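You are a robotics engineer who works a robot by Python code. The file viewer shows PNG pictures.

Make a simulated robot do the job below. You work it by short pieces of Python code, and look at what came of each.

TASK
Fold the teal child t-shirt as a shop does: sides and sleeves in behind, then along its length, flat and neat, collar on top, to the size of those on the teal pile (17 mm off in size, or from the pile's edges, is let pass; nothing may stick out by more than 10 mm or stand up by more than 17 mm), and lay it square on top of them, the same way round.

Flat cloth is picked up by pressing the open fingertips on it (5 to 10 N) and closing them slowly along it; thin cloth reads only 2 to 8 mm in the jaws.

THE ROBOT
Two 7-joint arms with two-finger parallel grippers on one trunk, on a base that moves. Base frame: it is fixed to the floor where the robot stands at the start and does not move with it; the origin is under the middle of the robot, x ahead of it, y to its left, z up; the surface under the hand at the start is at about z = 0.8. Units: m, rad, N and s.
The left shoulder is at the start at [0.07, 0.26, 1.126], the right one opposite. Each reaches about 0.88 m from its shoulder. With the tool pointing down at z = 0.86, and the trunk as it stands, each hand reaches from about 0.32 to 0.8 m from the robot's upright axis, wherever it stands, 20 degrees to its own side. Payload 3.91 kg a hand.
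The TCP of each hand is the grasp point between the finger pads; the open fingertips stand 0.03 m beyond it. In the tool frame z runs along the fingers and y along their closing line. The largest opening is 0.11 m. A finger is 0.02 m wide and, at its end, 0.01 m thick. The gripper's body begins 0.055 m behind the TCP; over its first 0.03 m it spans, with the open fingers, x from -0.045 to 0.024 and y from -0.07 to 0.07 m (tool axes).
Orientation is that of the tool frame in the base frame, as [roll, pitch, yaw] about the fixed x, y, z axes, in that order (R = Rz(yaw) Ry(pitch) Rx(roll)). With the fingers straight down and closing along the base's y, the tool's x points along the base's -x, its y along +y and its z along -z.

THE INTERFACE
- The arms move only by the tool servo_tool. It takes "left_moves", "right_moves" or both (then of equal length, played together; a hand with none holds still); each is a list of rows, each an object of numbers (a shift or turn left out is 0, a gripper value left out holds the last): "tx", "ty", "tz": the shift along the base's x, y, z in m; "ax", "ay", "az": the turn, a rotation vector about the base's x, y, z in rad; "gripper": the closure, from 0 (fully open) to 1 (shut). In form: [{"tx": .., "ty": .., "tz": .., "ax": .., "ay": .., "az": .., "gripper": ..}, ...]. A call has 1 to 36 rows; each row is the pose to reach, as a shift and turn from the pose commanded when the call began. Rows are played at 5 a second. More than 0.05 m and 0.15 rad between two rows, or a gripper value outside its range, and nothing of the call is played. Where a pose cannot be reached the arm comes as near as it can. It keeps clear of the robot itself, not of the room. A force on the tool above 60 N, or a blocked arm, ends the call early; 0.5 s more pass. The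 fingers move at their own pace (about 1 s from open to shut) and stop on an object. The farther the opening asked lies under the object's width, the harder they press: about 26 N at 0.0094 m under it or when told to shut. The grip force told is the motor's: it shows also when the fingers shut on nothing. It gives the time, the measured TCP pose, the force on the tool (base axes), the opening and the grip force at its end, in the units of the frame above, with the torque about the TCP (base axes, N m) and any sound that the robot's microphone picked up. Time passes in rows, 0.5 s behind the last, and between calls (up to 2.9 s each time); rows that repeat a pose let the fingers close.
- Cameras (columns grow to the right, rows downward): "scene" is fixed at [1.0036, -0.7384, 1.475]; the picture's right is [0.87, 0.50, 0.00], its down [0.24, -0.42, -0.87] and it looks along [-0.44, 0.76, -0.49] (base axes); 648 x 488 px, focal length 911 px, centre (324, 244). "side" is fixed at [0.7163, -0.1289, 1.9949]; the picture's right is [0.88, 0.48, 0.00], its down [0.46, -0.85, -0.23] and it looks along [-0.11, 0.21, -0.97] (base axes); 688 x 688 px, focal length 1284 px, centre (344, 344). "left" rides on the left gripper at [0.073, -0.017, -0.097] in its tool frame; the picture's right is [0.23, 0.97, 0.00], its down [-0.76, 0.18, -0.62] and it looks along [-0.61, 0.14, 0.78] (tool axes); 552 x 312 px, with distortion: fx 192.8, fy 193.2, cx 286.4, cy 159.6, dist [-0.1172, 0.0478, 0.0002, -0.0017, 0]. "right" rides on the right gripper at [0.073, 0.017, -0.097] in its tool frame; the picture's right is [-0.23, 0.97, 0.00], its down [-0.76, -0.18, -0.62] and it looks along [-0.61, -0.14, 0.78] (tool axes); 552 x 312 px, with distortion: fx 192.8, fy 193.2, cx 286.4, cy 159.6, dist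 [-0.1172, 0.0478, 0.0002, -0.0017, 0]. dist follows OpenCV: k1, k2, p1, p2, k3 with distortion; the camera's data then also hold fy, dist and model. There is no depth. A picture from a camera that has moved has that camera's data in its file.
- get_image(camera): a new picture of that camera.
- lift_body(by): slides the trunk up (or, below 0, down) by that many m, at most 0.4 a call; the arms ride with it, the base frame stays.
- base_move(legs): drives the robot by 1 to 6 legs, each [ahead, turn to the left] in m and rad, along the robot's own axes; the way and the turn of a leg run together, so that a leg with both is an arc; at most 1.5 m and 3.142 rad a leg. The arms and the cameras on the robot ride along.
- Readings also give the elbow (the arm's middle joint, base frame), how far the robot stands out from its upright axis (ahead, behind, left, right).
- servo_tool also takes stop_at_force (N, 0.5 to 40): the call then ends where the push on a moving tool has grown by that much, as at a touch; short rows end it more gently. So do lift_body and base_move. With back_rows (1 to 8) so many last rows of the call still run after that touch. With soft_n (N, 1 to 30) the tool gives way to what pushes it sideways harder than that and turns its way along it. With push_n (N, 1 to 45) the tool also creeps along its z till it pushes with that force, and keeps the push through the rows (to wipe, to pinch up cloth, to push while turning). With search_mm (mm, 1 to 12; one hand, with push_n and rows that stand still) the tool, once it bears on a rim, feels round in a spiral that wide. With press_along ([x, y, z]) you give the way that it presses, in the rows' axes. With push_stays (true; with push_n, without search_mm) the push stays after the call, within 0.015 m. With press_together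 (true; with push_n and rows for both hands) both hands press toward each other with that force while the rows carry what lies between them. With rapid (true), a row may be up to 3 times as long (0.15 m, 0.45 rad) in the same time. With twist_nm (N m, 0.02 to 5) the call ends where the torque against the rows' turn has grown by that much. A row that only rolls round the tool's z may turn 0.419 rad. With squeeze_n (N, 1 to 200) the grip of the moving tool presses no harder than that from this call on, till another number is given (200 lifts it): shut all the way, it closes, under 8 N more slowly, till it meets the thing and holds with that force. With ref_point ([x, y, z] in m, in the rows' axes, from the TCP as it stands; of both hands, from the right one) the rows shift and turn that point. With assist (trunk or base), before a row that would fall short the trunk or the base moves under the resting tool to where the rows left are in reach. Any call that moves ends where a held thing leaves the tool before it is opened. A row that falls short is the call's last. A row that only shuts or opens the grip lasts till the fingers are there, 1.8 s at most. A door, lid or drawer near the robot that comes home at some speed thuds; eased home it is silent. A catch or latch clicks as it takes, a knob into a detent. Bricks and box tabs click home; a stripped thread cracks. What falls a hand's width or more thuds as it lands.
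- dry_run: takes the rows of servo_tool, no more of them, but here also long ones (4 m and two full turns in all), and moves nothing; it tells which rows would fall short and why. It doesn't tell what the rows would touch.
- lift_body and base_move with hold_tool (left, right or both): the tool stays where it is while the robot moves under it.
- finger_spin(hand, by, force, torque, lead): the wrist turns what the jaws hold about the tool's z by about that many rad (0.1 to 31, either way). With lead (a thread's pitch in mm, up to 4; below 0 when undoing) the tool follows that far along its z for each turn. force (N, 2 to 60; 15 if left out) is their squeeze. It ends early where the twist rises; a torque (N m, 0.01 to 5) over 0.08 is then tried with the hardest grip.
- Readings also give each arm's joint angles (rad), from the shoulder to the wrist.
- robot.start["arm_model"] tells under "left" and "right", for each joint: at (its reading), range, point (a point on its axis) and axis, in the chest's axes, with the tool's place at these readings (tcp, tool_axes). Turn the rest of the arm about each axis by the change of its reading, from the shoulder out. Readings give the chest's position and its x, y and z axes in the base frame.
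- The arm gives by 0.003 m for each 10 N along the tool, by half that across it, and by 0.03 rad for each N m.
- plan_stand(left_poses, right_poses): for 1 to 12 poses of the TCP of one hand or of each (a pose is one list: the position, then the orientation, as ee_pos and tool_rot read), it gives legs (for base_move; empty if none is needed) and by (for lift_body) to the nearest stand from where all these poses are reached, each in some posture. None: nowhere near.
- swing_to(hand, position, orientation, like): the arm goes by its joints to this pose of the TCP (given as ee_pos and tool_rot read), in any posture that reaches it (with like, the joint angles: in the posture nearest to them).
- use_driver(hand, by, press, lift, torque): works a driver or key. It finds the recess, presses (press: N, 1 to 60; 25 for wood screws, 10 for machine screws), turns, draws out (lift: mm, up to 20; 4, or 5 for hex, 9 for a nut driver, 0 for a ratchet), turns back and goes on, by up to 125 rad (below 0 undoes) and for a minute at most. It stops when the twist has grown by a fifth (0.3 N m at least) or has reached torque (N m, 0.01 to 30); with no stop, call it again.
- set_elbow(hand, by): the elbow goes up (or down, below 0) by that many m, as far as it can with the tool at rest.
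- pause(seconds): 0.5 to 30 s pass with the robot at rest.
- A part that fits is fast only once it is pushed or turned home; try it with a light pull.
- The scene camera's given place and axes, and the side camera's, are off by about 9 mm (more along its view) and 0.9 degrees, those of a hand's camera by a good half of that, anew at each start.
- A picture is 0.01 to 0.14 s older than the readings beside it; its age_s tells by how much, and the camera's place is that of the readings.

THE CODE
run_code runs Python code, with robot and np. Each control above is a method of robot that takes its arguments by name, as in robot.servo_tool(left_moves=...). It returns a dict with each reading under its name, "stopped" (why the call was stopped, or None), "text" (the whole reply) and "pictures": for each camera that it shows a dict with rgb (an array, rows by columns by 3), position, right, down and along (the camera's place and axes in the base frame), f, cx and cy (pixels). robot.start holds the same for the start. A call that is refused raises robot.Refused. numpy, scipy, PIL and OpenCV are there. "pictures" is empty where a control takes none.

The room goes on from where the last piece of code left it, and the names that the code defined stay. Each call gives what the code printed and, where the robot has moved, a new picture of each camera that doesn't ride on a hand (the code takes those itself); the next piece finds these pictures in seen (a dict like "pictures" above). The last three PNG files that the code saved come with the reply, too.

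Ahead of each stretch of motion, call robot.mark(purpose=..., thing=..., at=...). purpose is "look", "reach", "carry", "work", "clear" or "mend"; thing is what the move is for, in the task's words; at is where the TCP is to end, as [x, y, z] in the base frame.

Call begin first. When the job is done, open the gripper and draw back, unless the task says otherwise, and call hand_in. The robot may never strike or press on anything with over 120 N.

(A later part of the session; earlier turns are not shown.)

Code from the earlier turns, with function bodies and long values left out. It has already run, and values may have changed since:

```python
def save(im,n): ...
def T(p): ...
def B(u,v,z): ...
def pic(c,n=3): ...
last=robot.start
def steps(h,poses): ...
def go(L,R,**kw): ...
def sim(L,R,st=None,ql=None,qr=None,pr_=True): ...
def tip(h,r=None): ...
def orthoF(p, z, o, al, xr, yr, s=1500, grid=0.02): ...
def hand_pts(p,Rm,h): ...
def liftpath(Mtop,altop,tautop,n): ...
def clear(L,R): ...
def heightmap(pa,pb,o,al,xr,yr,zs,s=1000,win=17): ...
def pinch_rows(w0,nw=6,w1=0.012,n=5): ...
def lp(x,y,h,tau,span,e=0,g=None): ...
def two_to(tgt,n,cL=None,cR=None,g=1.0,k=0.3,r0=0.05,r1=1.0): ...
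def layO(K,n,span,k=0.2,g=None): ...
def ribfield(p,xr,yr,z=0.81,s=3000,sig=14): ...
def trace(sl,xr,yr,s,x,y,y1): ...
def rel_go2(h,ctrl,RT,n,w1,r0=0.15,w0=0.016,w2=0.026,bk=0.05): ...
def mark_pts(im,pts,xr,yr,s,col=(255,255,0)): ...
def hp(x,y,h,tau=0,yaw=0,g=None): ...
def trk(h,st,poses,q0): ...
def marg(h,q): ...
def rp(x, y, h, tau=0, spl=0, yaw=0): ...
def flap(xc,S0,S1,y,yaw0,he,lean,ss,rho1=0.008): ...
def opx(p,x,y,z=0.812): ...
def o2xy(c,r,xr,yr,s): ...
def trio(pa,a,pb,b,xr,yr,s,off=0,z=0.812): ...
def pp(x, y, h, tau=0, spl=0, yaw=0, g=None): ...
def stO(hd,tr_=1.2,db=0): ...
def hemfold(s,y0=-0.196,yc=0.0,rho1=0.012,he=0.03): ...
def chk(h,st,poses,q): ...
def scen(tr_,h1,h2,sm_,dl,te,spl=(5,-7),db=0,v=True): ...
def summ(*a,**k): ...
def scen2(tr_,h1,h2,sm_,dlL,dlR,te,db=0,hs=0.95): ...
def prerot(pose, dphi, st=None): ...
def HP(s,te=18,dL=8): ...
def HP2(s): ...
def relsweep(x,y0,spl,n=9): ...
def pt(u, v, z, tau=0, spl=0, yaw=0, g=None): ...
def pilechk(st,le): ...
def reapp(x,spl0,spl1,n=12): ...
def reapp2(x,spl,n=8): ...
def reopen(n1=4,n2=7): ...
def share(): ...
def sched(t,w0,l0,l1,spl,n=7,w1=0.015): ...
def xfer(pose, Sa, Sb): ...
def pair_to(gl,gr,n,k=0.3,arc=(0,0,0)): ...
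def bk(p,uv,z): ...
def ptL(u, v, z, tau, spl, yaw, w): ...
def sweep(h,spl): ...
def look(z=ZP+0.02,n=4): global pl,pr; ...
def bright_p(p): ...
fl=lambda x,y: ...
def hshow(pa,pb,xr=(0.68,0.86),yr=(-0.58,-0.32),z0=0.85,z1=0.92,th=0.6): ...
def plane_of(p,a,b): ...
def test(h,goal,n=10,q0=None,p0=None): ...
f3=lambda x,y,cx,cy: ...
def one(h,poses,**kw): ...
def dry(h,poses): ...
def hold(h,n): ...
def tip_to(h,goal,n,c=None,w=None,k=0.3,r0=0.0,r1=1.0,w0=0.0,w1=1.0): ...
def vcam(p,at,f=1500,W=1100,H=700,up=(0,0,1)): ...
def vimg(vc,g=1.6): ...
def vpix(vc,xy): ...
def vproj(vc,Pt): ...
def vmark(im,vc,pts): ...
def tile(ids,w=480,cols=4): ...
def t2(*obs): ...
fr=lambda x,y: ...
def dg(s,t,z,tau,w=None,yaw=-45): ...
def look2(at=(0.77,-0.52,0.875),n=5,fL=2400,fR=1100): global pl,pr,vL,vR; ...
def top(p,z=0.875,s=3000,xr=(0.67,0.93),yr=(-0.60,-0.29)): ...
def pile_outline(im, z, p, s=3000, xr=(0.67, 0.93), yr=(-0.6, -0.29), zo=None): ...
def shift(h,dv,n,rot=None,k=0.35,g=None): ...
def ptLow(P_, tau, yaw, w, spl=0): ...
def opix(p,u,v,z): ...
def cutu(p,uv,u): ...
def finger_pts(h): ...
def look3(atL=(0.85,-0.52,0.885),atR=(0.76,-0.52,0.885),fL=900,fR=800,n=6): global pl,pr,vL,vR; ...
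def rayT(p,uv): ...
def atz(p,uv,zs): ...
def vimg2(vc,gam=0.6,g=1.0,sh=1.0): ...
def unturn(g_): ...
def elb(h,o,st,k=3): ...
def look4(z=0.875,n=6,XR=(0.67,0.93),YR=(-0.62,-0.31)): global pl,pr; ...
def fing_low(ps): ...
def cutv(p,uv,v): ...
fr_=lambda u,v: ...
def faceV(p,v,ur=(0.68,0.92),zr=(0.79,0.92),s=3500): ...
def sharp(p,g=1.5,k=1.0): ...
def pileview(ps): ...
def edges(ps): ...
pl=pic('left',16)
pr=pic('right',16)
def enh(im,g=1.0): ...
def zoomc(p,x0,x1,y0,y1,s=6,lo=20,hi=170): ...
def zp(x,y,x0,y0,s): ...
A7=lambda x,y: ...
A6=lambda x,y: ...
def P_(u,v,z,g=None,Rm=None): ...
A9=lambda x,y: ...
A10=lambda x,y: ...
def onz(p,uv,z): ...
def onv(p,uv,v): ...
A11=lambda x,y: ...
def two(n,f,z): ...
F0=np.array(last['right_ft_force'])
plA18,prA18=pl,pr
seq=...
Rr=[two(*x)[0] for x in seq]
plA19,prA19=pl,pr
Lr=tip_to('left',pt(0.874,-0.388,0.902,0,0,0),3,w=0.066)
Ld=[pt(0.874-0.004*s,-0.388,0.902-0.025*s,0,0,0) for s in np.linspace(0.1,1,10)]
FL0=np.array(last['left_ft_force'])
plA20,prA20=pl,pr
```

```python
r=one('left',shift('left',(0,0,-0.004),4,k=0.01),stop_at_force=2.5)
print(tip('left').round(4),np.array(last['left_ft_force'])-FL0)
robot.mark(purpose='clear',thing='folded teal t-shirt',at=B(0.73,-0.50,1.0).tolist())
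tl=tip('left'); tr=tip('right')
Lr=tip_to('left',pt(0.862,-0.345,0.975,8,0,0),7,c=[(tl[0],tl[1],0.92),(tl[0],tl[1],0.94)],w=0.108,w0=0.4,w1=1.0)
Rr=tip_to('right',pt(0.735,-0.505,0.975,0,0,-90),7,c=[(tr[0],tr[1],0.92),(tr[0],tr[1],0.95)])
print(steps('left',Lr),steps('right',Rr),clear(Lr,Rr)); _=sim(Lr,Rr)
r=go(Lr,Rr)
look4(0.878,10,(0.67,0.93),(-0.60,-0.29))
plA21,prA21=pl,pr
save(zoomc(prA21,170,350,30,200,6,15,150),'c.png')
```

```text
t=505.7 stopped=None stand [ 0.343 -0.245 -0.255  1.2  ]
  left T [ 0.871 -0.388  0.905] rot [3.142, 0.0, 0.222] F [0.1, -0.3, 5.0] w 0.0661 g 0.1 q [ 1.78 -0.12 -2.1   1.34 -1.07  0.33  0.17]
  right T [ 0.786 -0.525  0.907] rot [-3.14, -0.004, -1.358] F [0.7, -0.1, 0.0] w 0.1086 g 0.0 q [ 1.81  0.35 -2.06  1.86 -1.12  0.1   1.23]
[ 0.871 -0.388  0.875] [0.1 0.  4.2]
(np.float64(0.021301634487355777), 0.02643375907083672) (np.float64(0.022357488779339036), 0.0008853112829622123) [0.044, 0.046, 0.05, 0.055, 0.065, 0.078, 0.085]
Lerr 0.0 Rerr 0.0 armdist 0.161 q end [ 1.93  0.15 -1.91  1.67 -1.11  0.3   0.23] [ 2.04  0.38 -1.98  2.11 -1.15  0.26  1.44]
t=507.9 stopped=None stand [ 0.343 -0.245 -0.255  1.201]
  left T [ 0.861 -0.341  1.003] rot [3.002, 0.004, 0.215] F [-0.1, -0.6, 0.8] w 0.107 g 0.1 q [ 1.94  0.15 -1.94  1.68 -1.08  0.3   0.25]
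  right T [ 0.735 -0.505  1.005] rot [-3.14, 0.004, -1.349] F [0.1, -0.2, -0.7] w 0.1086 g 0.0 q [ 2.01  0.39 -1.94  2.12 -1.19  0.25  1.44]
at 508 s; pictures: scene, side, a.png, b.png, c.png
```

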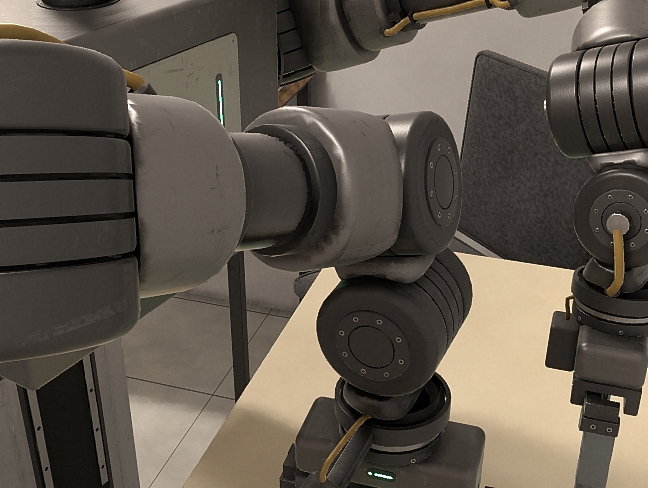

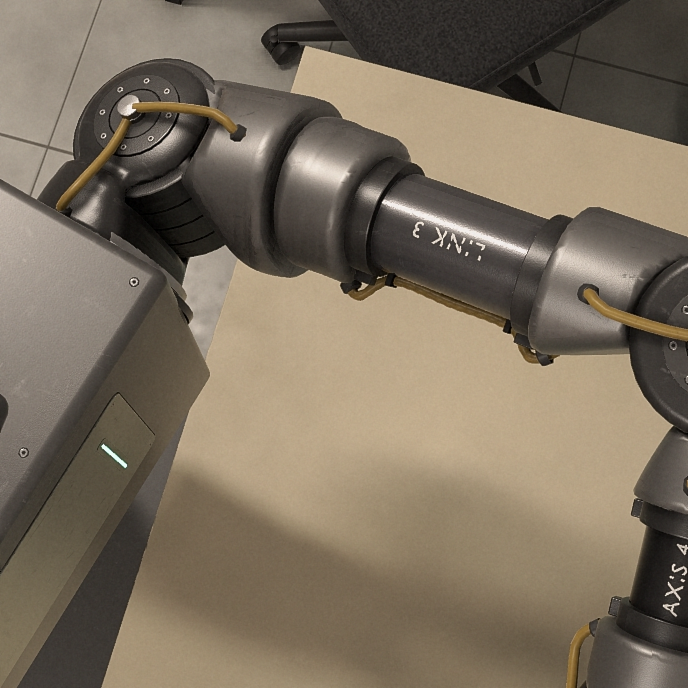

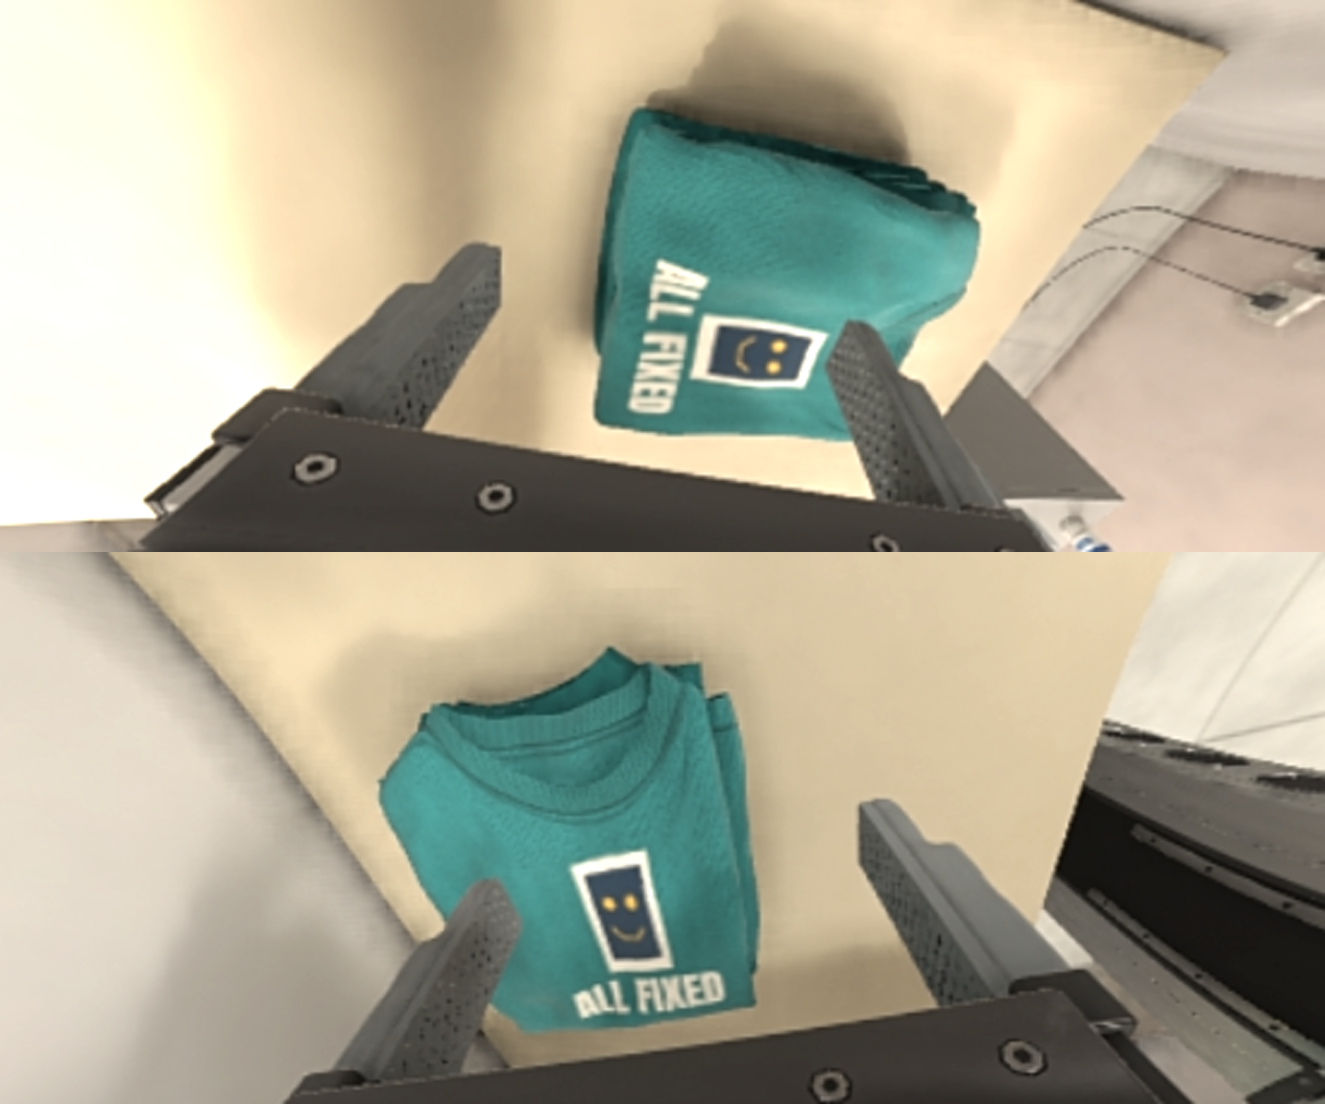

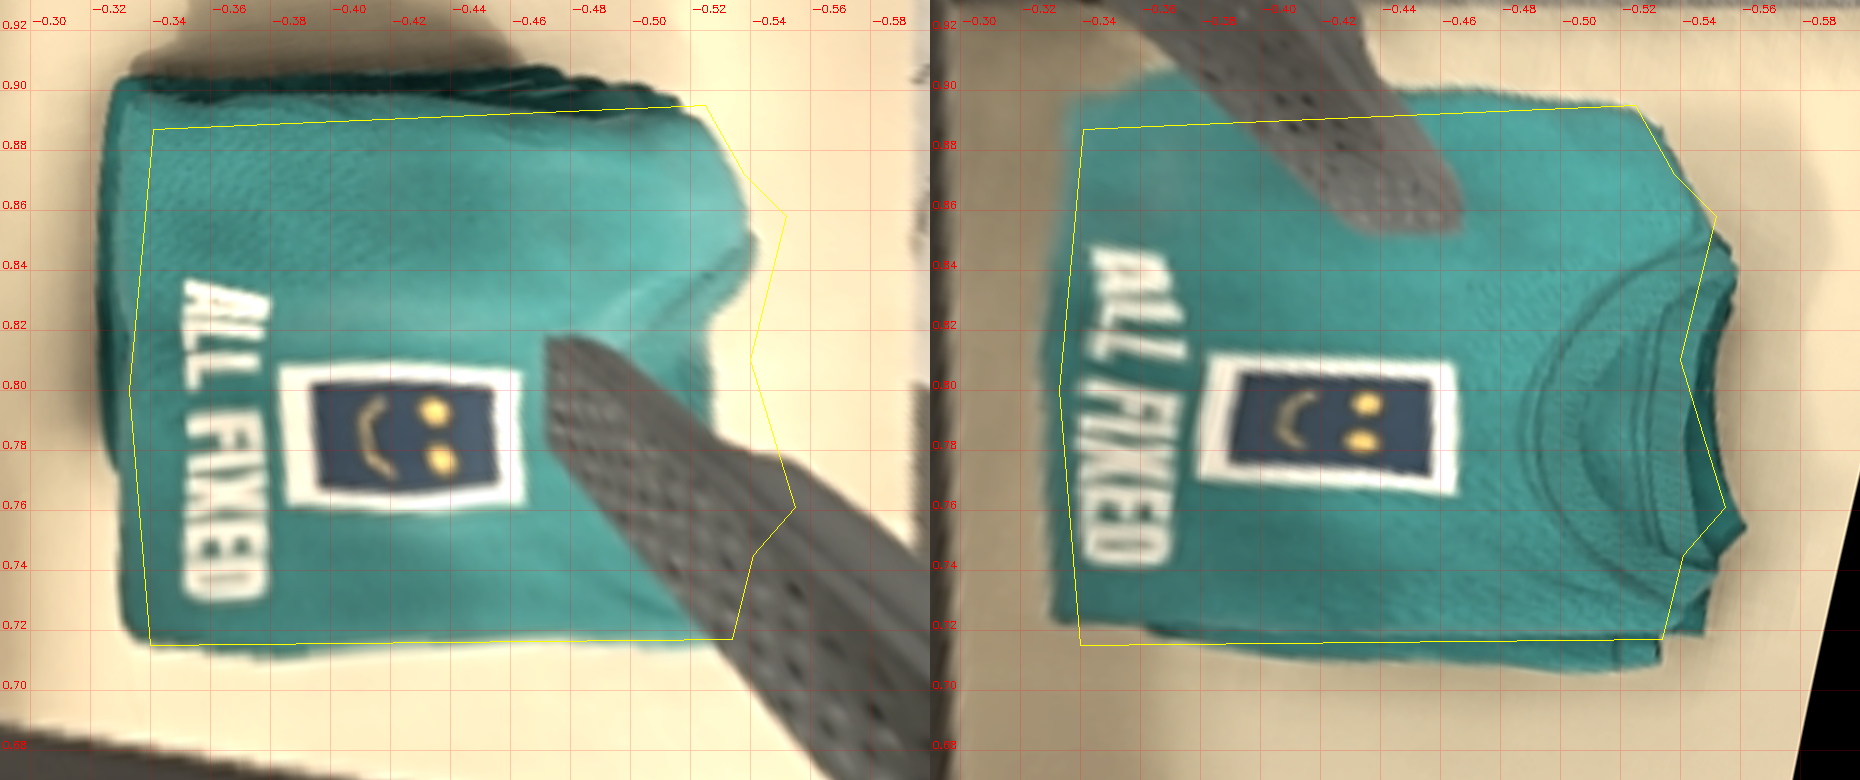

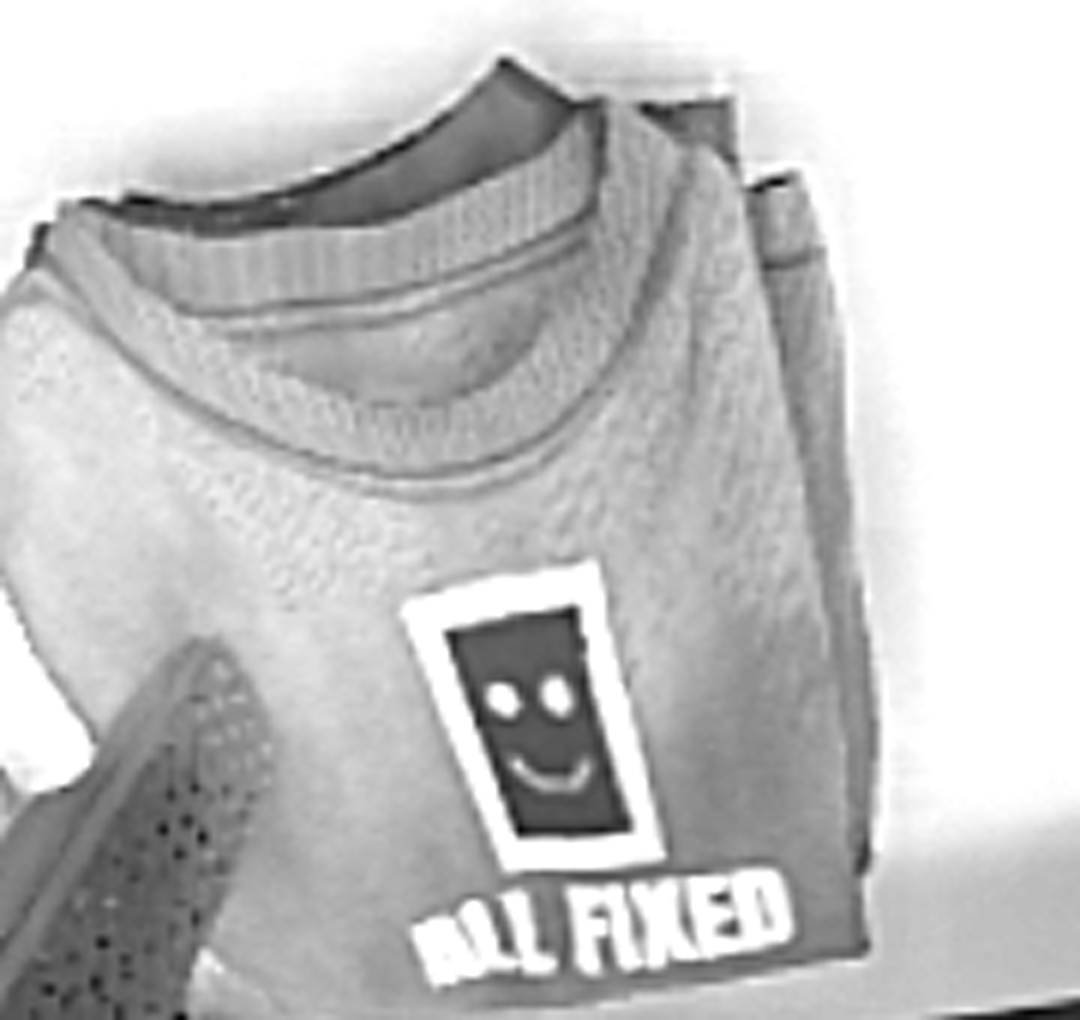

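```python
gR=pt(0.686,-0.493,0.872,0,0,0)
Rr=tip_to('right',gR,15,c=[(0.70,-0.50,0.96),(0.686,-0.495,0.93)],w=0.035,r0=0.0,r1=1.0,w0=0.0,w1=0.7,k=0.2)
print(steps('right',Rr),clear(hold('left',15),Rr)); sa,sb=sim(hold('left',15),Rr); print(dry('right',Rr))
# lowest finger corner vs shirt along the way
for p_,Rm_,g_ in Rr[-8:]:
    t_=p_+Rm_[:,2]*0.03; w_=0.11*(1-g_)
    c_=[t_+Rm_@np.array([a_,b_*(w_/2+0.01),0]) for a_ in(-0.01,0.01) for b_ in (-1,1)]
    print(t_.round(3),round(max(x[0] for x in c_),3))
```

```text
(np.float64(0.011640950809018611), 0.12410185321707537) [0.084, 0.082, 0.082, 0.084, 0.09, 0.095, 0.097, 0.097, 0.1, 0.105, 0.113, 0.123, 0.117, 0.112, 0.111]
Lerr 0.0 Rerr 0.0 armdist 0.209 q end [ 1.93  0.15 -1.92  1.67 -1.1   0.3   0.24] [ 1.79  0.35 -2.02  2.24 -1.15 -0.07  0.  ]
every row is in reach
[ 0.696 -0.497  0.936] 0.724
[ 0.692 -0.496  0.927] 0.717
[ 0.69  -0.496  0.917] 0.711
[ 0.688 -0.495  0.907] 0.707
[ 0.687 -0.494  0.895] 0.703
[ 0.686 -0.493  0.884] 0.699
[ 0.686 -0.493  0.876] 0.697
[ 0.686 -0.493  0.872] 0.696
at 508 s; pictures: scene, side
```

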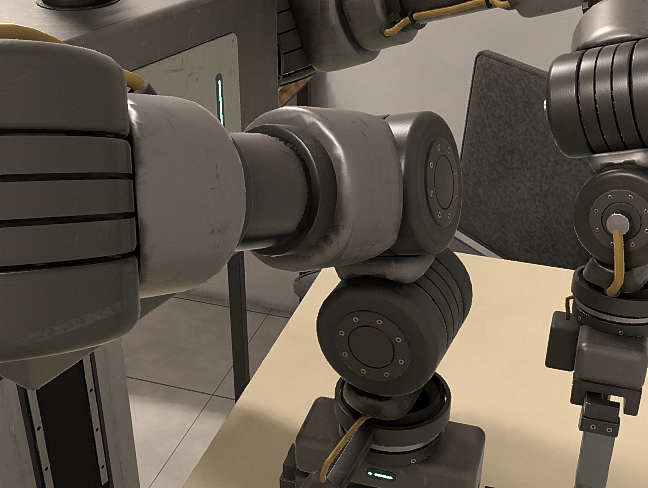

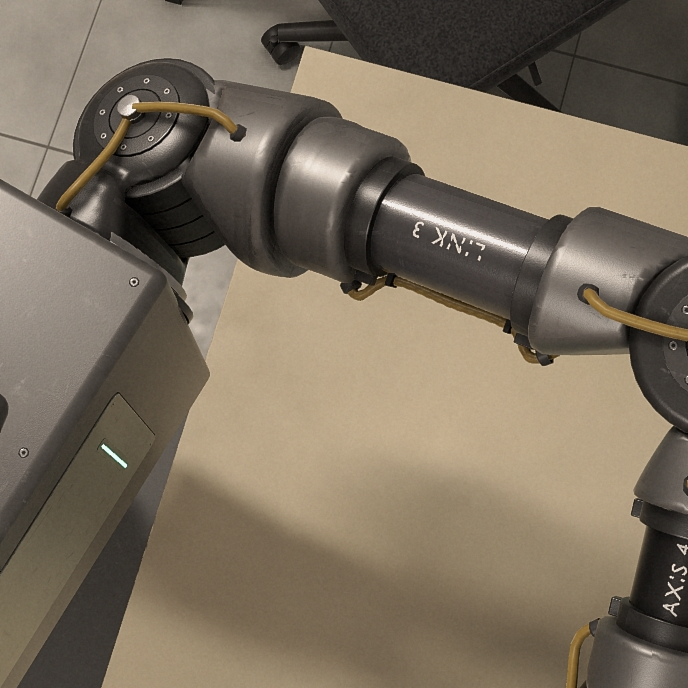

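```python
robot.mark(purpose='work',thing="near edge of the folded teal t-shirt's lower half: square it",at=B(0.713,-0.493,0.898).tolist())
Rr=tip_to('right',pt(0.686,-0.493,0.866,0,0,0),15,c=[(0.70,-0.50,0.96),(0.686,-0.495,0.93)],w=0.035,w0=0.0,w1=0.7,k=0.2)
path=[(0.687,0.861),(0.690,0.859),(0.694,0.859),(0.6975,0.860),(0.7005,0.8625),(0.703,0.8655),(0.7065,0.8672),(0.710,0.868),(0.7125,0.8685),(0.713,0.8685)]
Rr+=[pt(u_,-0.493,z_,0,0,0) for u_,z_ in path]
print(steps('right',Rr))
r=one('right',Rr)
print(tip('right').round(4))
look4(0.875,8,(0.67,0.93),(-0.60,-0.29))
plA22,prA22=pl,pr
```

```text
(np.float64(0.012704720066470027), 0.12410185321707537)
t=513.0 stopped=None stand [ 0.343 -0.245 -0.255  1.2  ]
  left T [ 0.861 -0.341  1.003] rot [3.002, 0.004, 0.215] F [-0.1, -0.4, 1.0] w 0.107 g 0.1 q [ 1.96  0.14 -1.96  1.68 -1.06  0.31  0.26]
  right T [ 0.714 -0.492  0.899] rot [-3.142, -0.002, 0.213] F [0.0, -0.5, -0.5] w 0.035 g 0.1 q [ 1.8   0.33 -2.05  2.14 -1.12 -0.03 -0.07]
[ 0.714 -0.492  0.869]
at 513 s; pictures: scene, side, a.png, b.png
```

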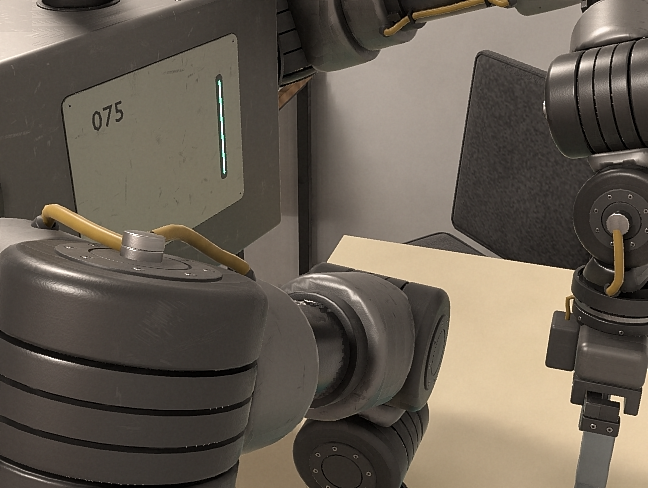

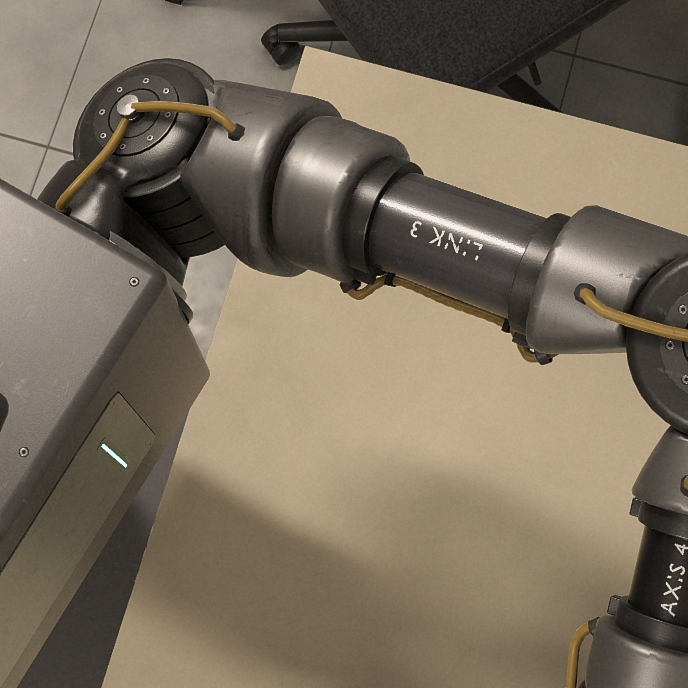

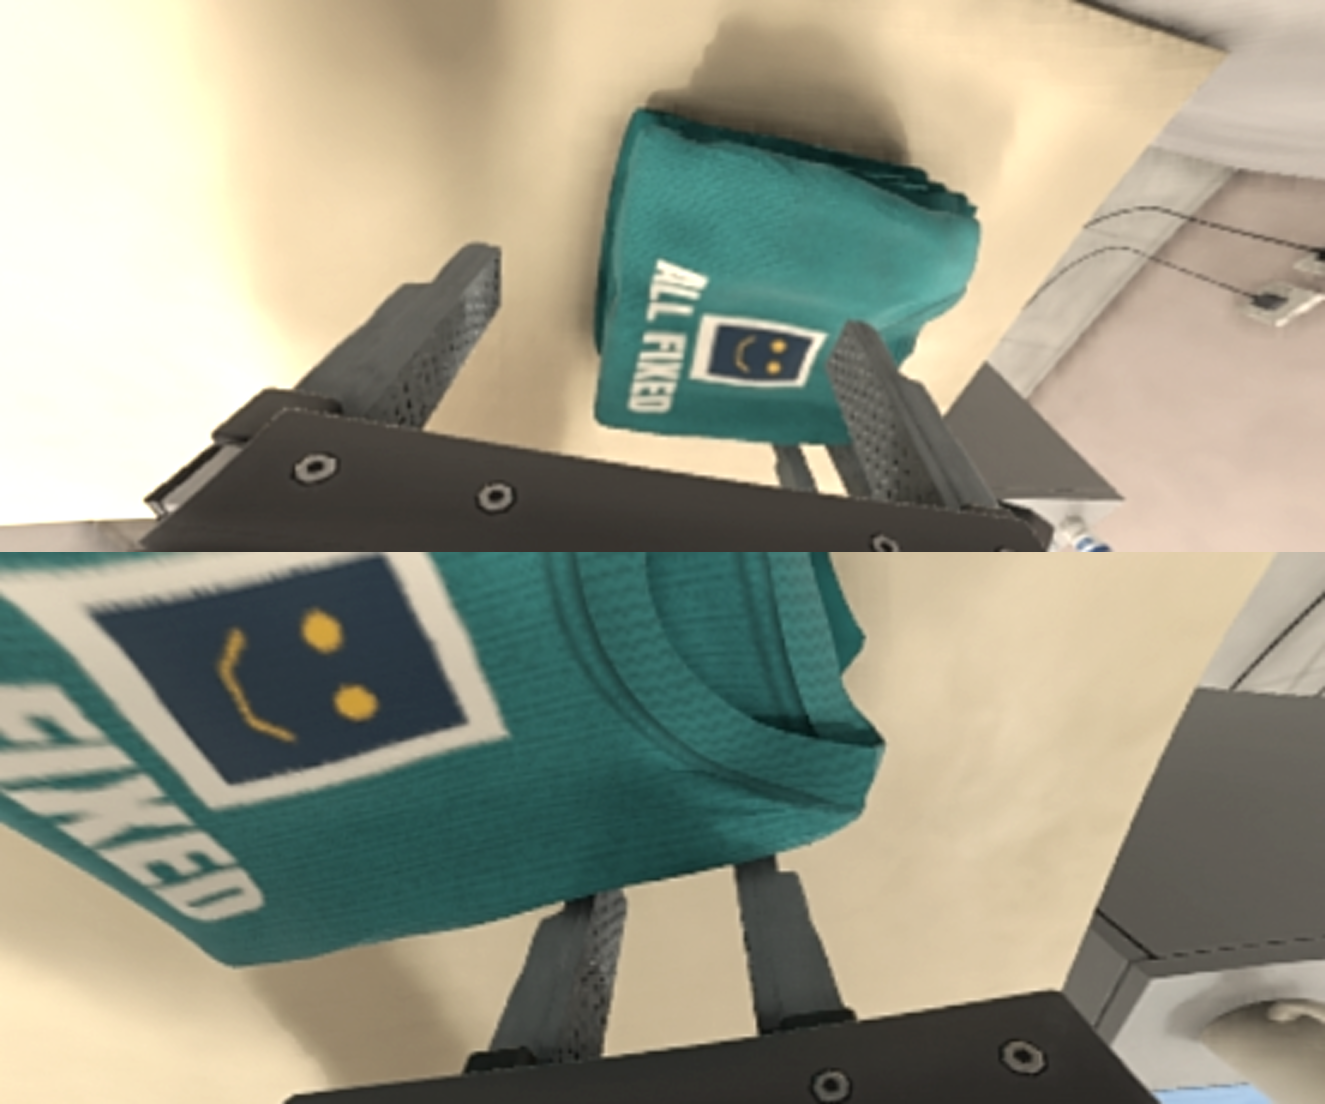

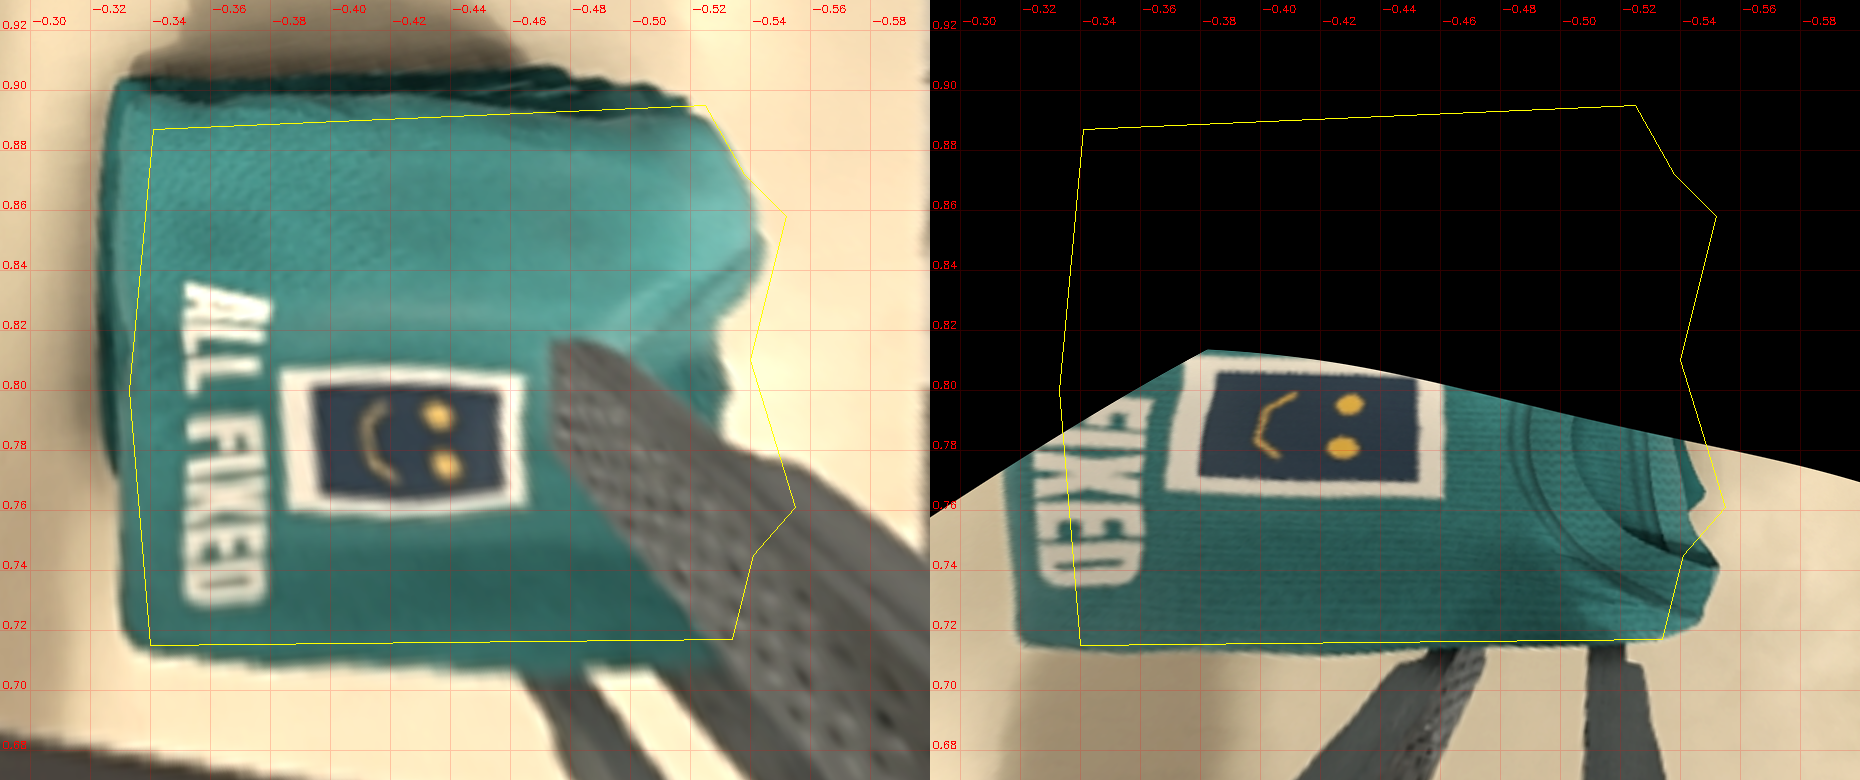

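```python
print([ (j['range']) for j in robot.start['arm_model']['right']['joints']] if 'joints' in robot.start['arm_model']['right'] else robot.start['arm_model']['right'].keys())
for u_,z_,sp in [(0.665,0.90,0),(0.68,0.90,15),(0.68,0.90,-15),(0.685,0.905,-22),(0.65,0.91,0)]:
    g_=pt(u_,-0.493,z_,0,sp,0); cam=g_[0]+g_[1]@np.array([0.073,0.017,-0.097])
    Rr=tip_to('right',g_,6); sa,sb=sim(hold('left',6),Rr,pr_=False)
    print(u_,z_,sp,cam.round(3),sb[-1][0].round(2),round(sb[-1][1],4) if np.isscalar(sb[-1][1]) else sb[-1][1],dry('right',Rr)[:80])
```

```text
dict_keys(['at', 'range', 'point', 'axis', 'slides', 'tcp', 'tool_axes'])
0.665 0.9 0 [ 0.738 -0.51   1.027] [ 1.87  0.36 -2.01  2.35 -1.15 -0.02  0.1 ] 0.0 every row is in reach
0.68 0.9 15 [ 0.783 -0.51   1.004] [ 1.85  0.32 -2.03  2.06 -1.16  0.32 -0.13] 0.0 every row is in reach
0.68 0.9 -15 [ 0.718 -0.51   1.042] [ 1.89  0.3  -2.08  2.5  -1.15 -0.38  0.28] 0.0 every row is in reach
0.685 0.905 -22 [ 0.705 -0.51   1.05 ] [ 1.94  0.21 -2.19  2.5  -1.12 -0.57  0.41] 0.0231 right hand would fall short: row 6 (row 6: joint 3, 4 at its end (1 is at the sh
0.65 0.91 0 [ 0.723 -0.51   1.037] [ 1.9   0.36 -2.    2.41 -1.14 -0.02  0.16] 0.0 every row is in reach
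at 513 s; pictures: scene, side
```

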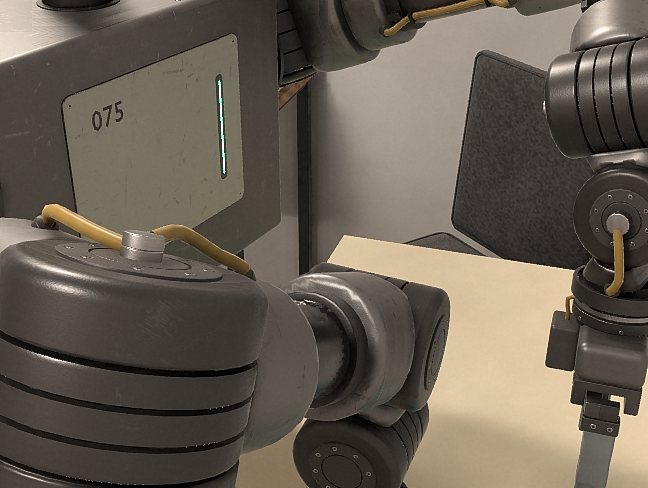

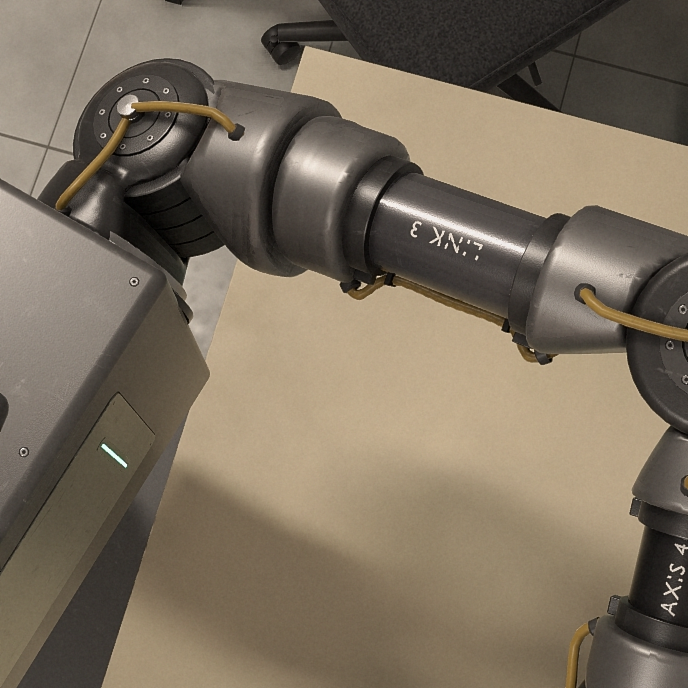

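```python
robot.mark(purpose='clear',thing="near edge of the folded teal t-shirt",at=B(0.67,-0.493,0.94).tolist())
Rr=tip_to('right',pt(0.674,-0.493,0.908,0,-9,0),7,c=[(0.69,-0.493,0.869),(0.676,-0.493,0.875)],r0=0.25,r1=1.0,w=0.05,w0=0.5,w1=1.0)
r=one('right',Rr)
look4(0.875,10,(0.67,0.93),(-0.60,-0.29))
plA23,prA23=pl,pr; print(T(np.array(pr['position'])))
save(top(sharp(prA23,1.2),0.875,5000,(0.68,0.77),(-0.57,-0.31)),'c.png')
```

```text
t=515.0 stopped=None stand [ 0.343 -0.245 -0.255  1.2  ]
  left T [ 0.861 -0.341  1.003] rot [3.004, 0.005, 0.215] F [0.0, -0.2, 0.8] w 0.107 g 0.1 q [ 1.96  0.14 -1.96  1.68 -1.06  0.31  0.26]
  right T [ 0.669 -0.493  0.937] rot [3.14, -0.157, 0.211] F [0.2, -0.4, -0.7] w 0.049 g 0.0 q [ 1.91  0.34 -2.03  2.46 -1.14 -0.21  0.22]
[ 0.726 -0.511  1.045]
at 515 s; pictures: scene, side, a.png, b.png, c.png
```

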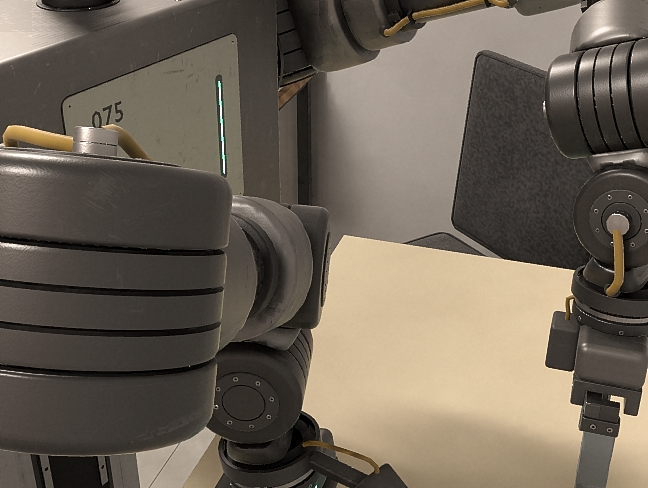

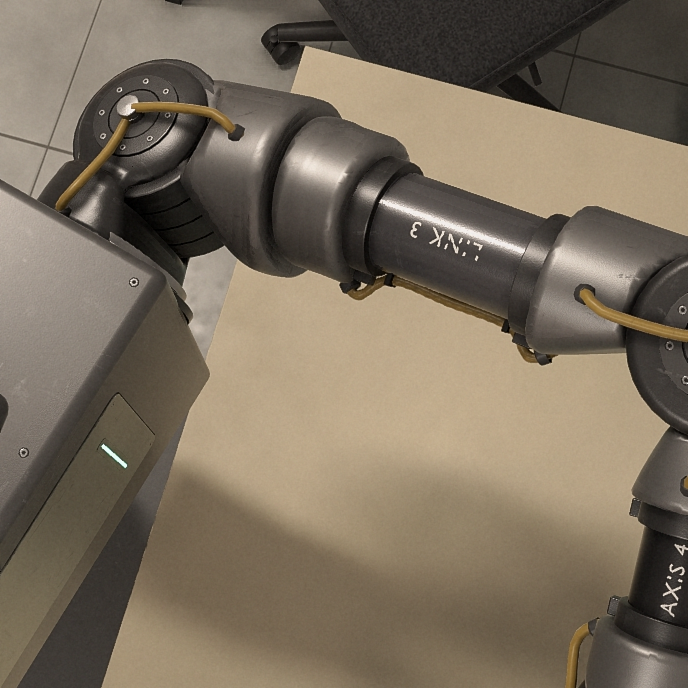

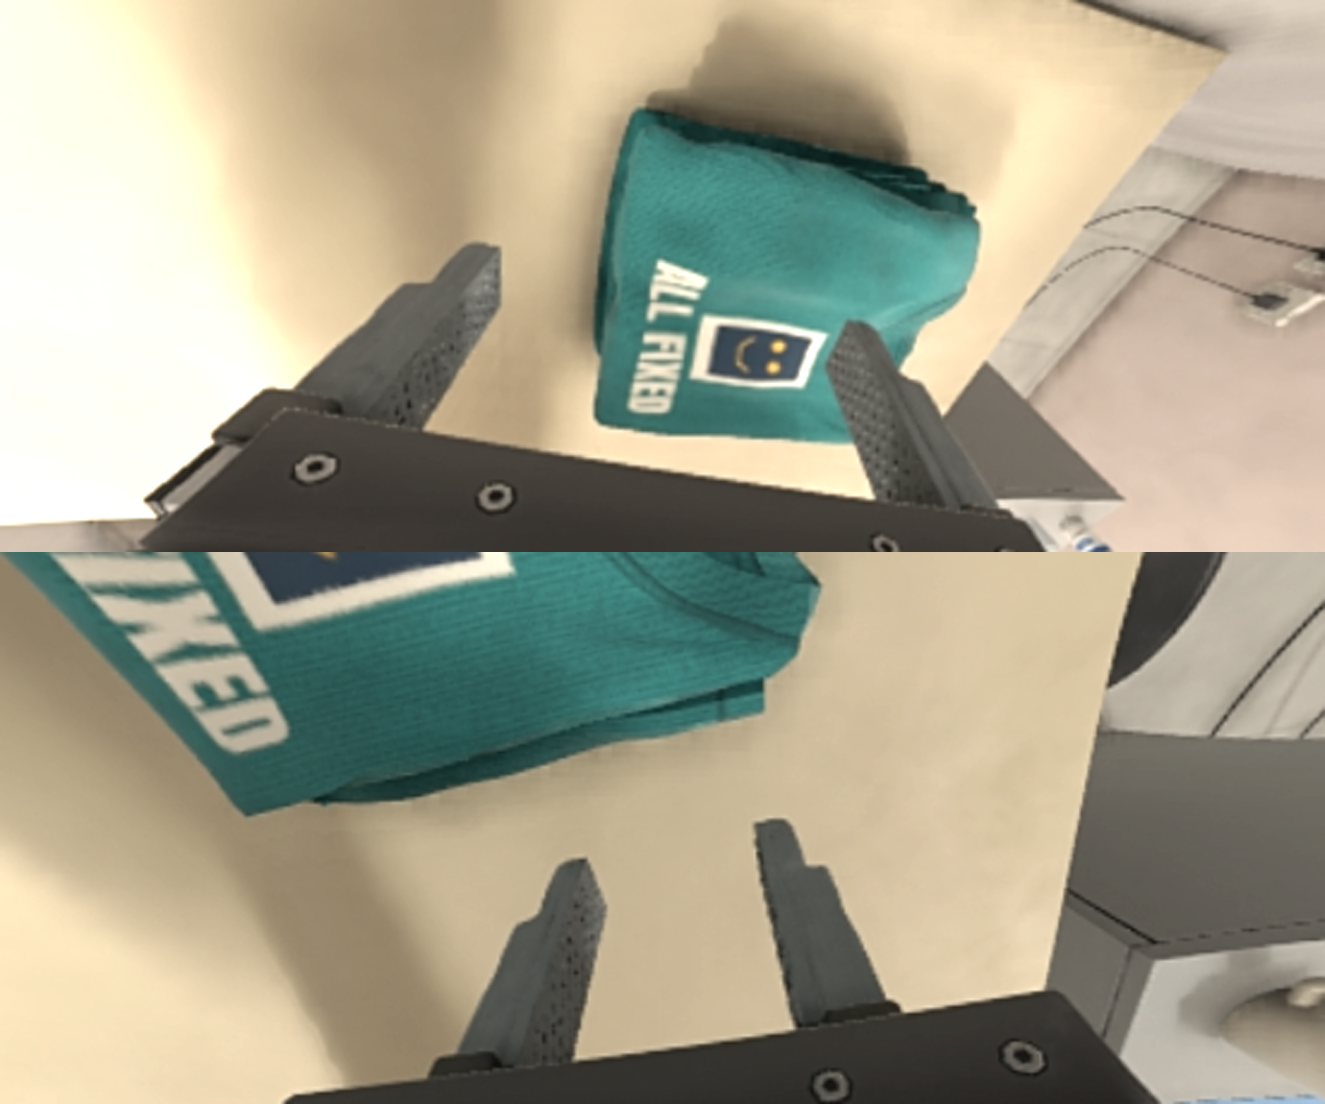

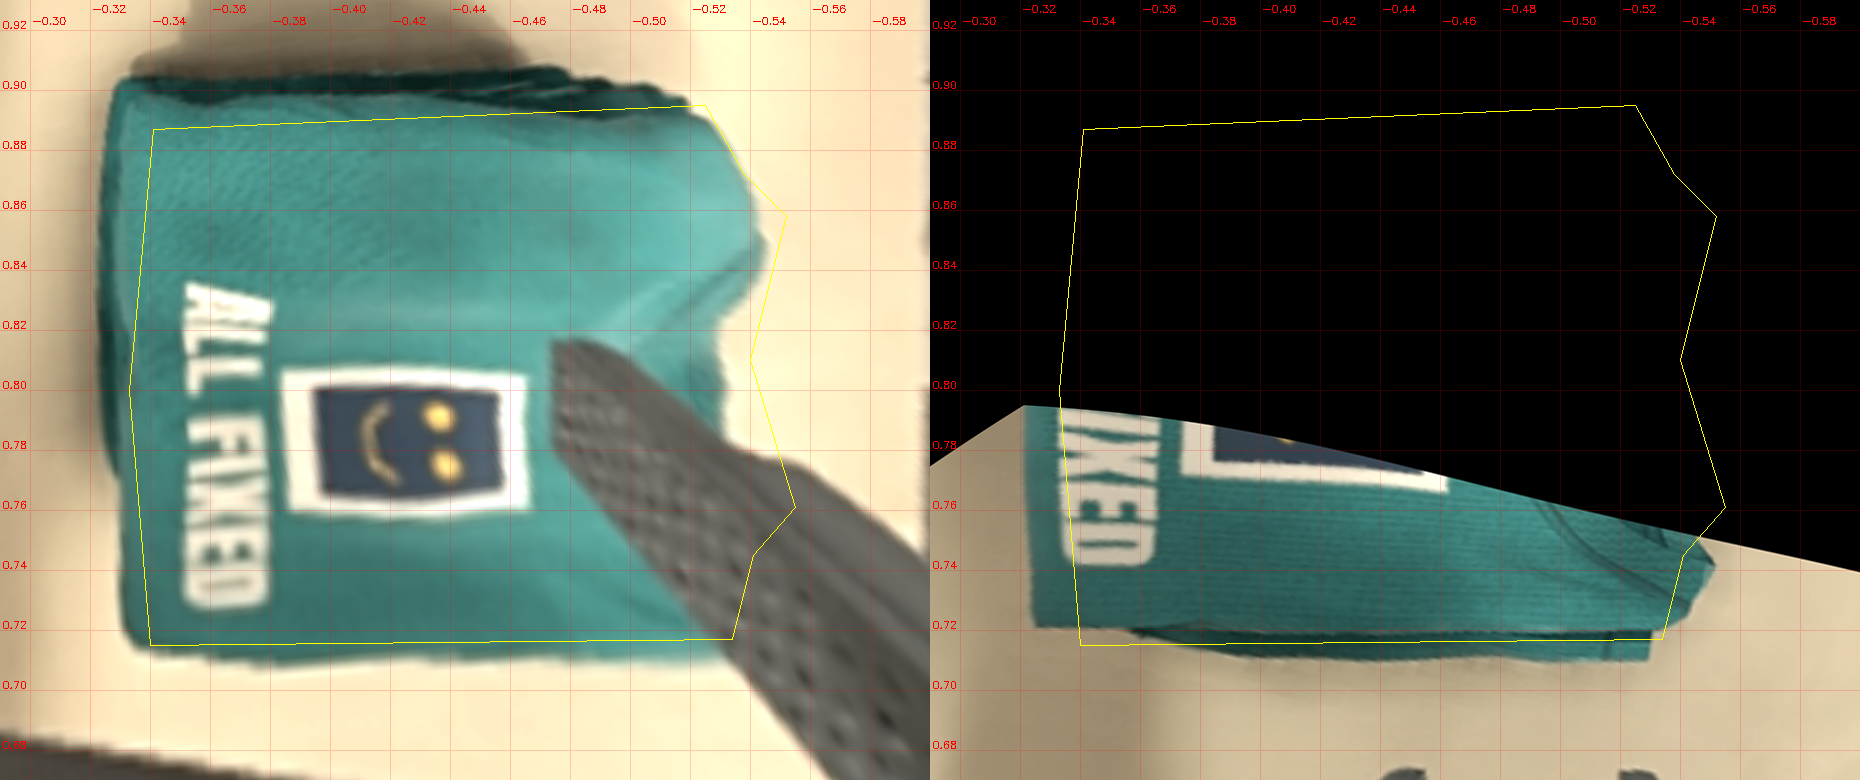

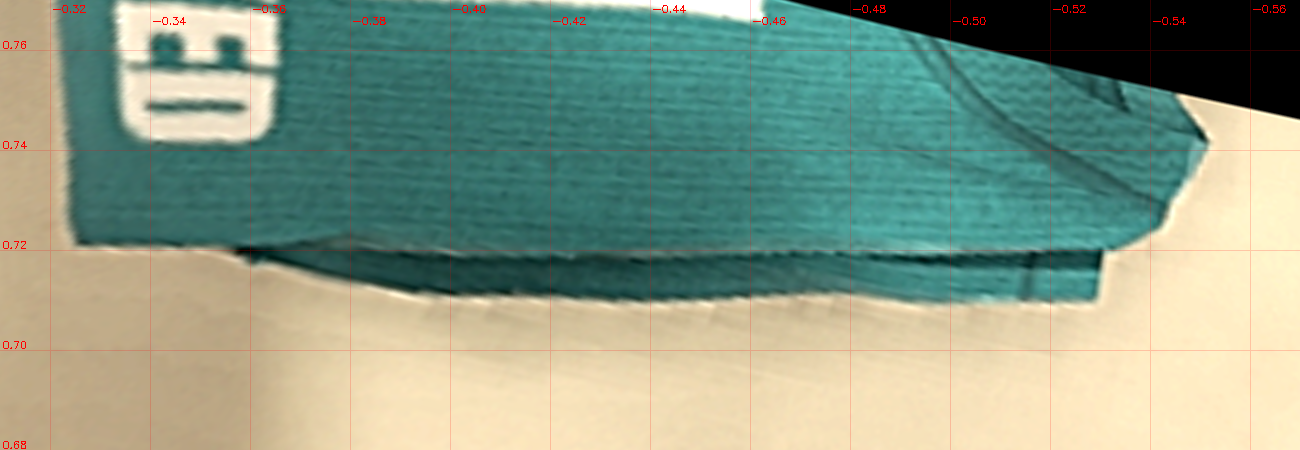

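```python
plA23=pic('left',20)
def gam(im,g=0.6): return (255*(im/255.)**g).astype(np.uint8)
ims=[gam(orthoF(sharp(p,1.0,0.8),z,(0,0),0,(0.865,0.92),(-0.56,-0.32),5500,0.01)) for p,z in ((plA23,0.868),(plA23,0.883),(plA20,0.868),(plA19,0.868))]
save(np.vstack(ims),'a.png'); print([T(np.array(p['position'])).round(3) for p in (plA23,plA20,plA19)])
```

```text
[array([ 0.935, -0.311,  1.096]), array([ 0.944, -0.371,  1.004]), array([ 0.947, -0.377,  1.061])]
at 515 s; pictures: a.png
```

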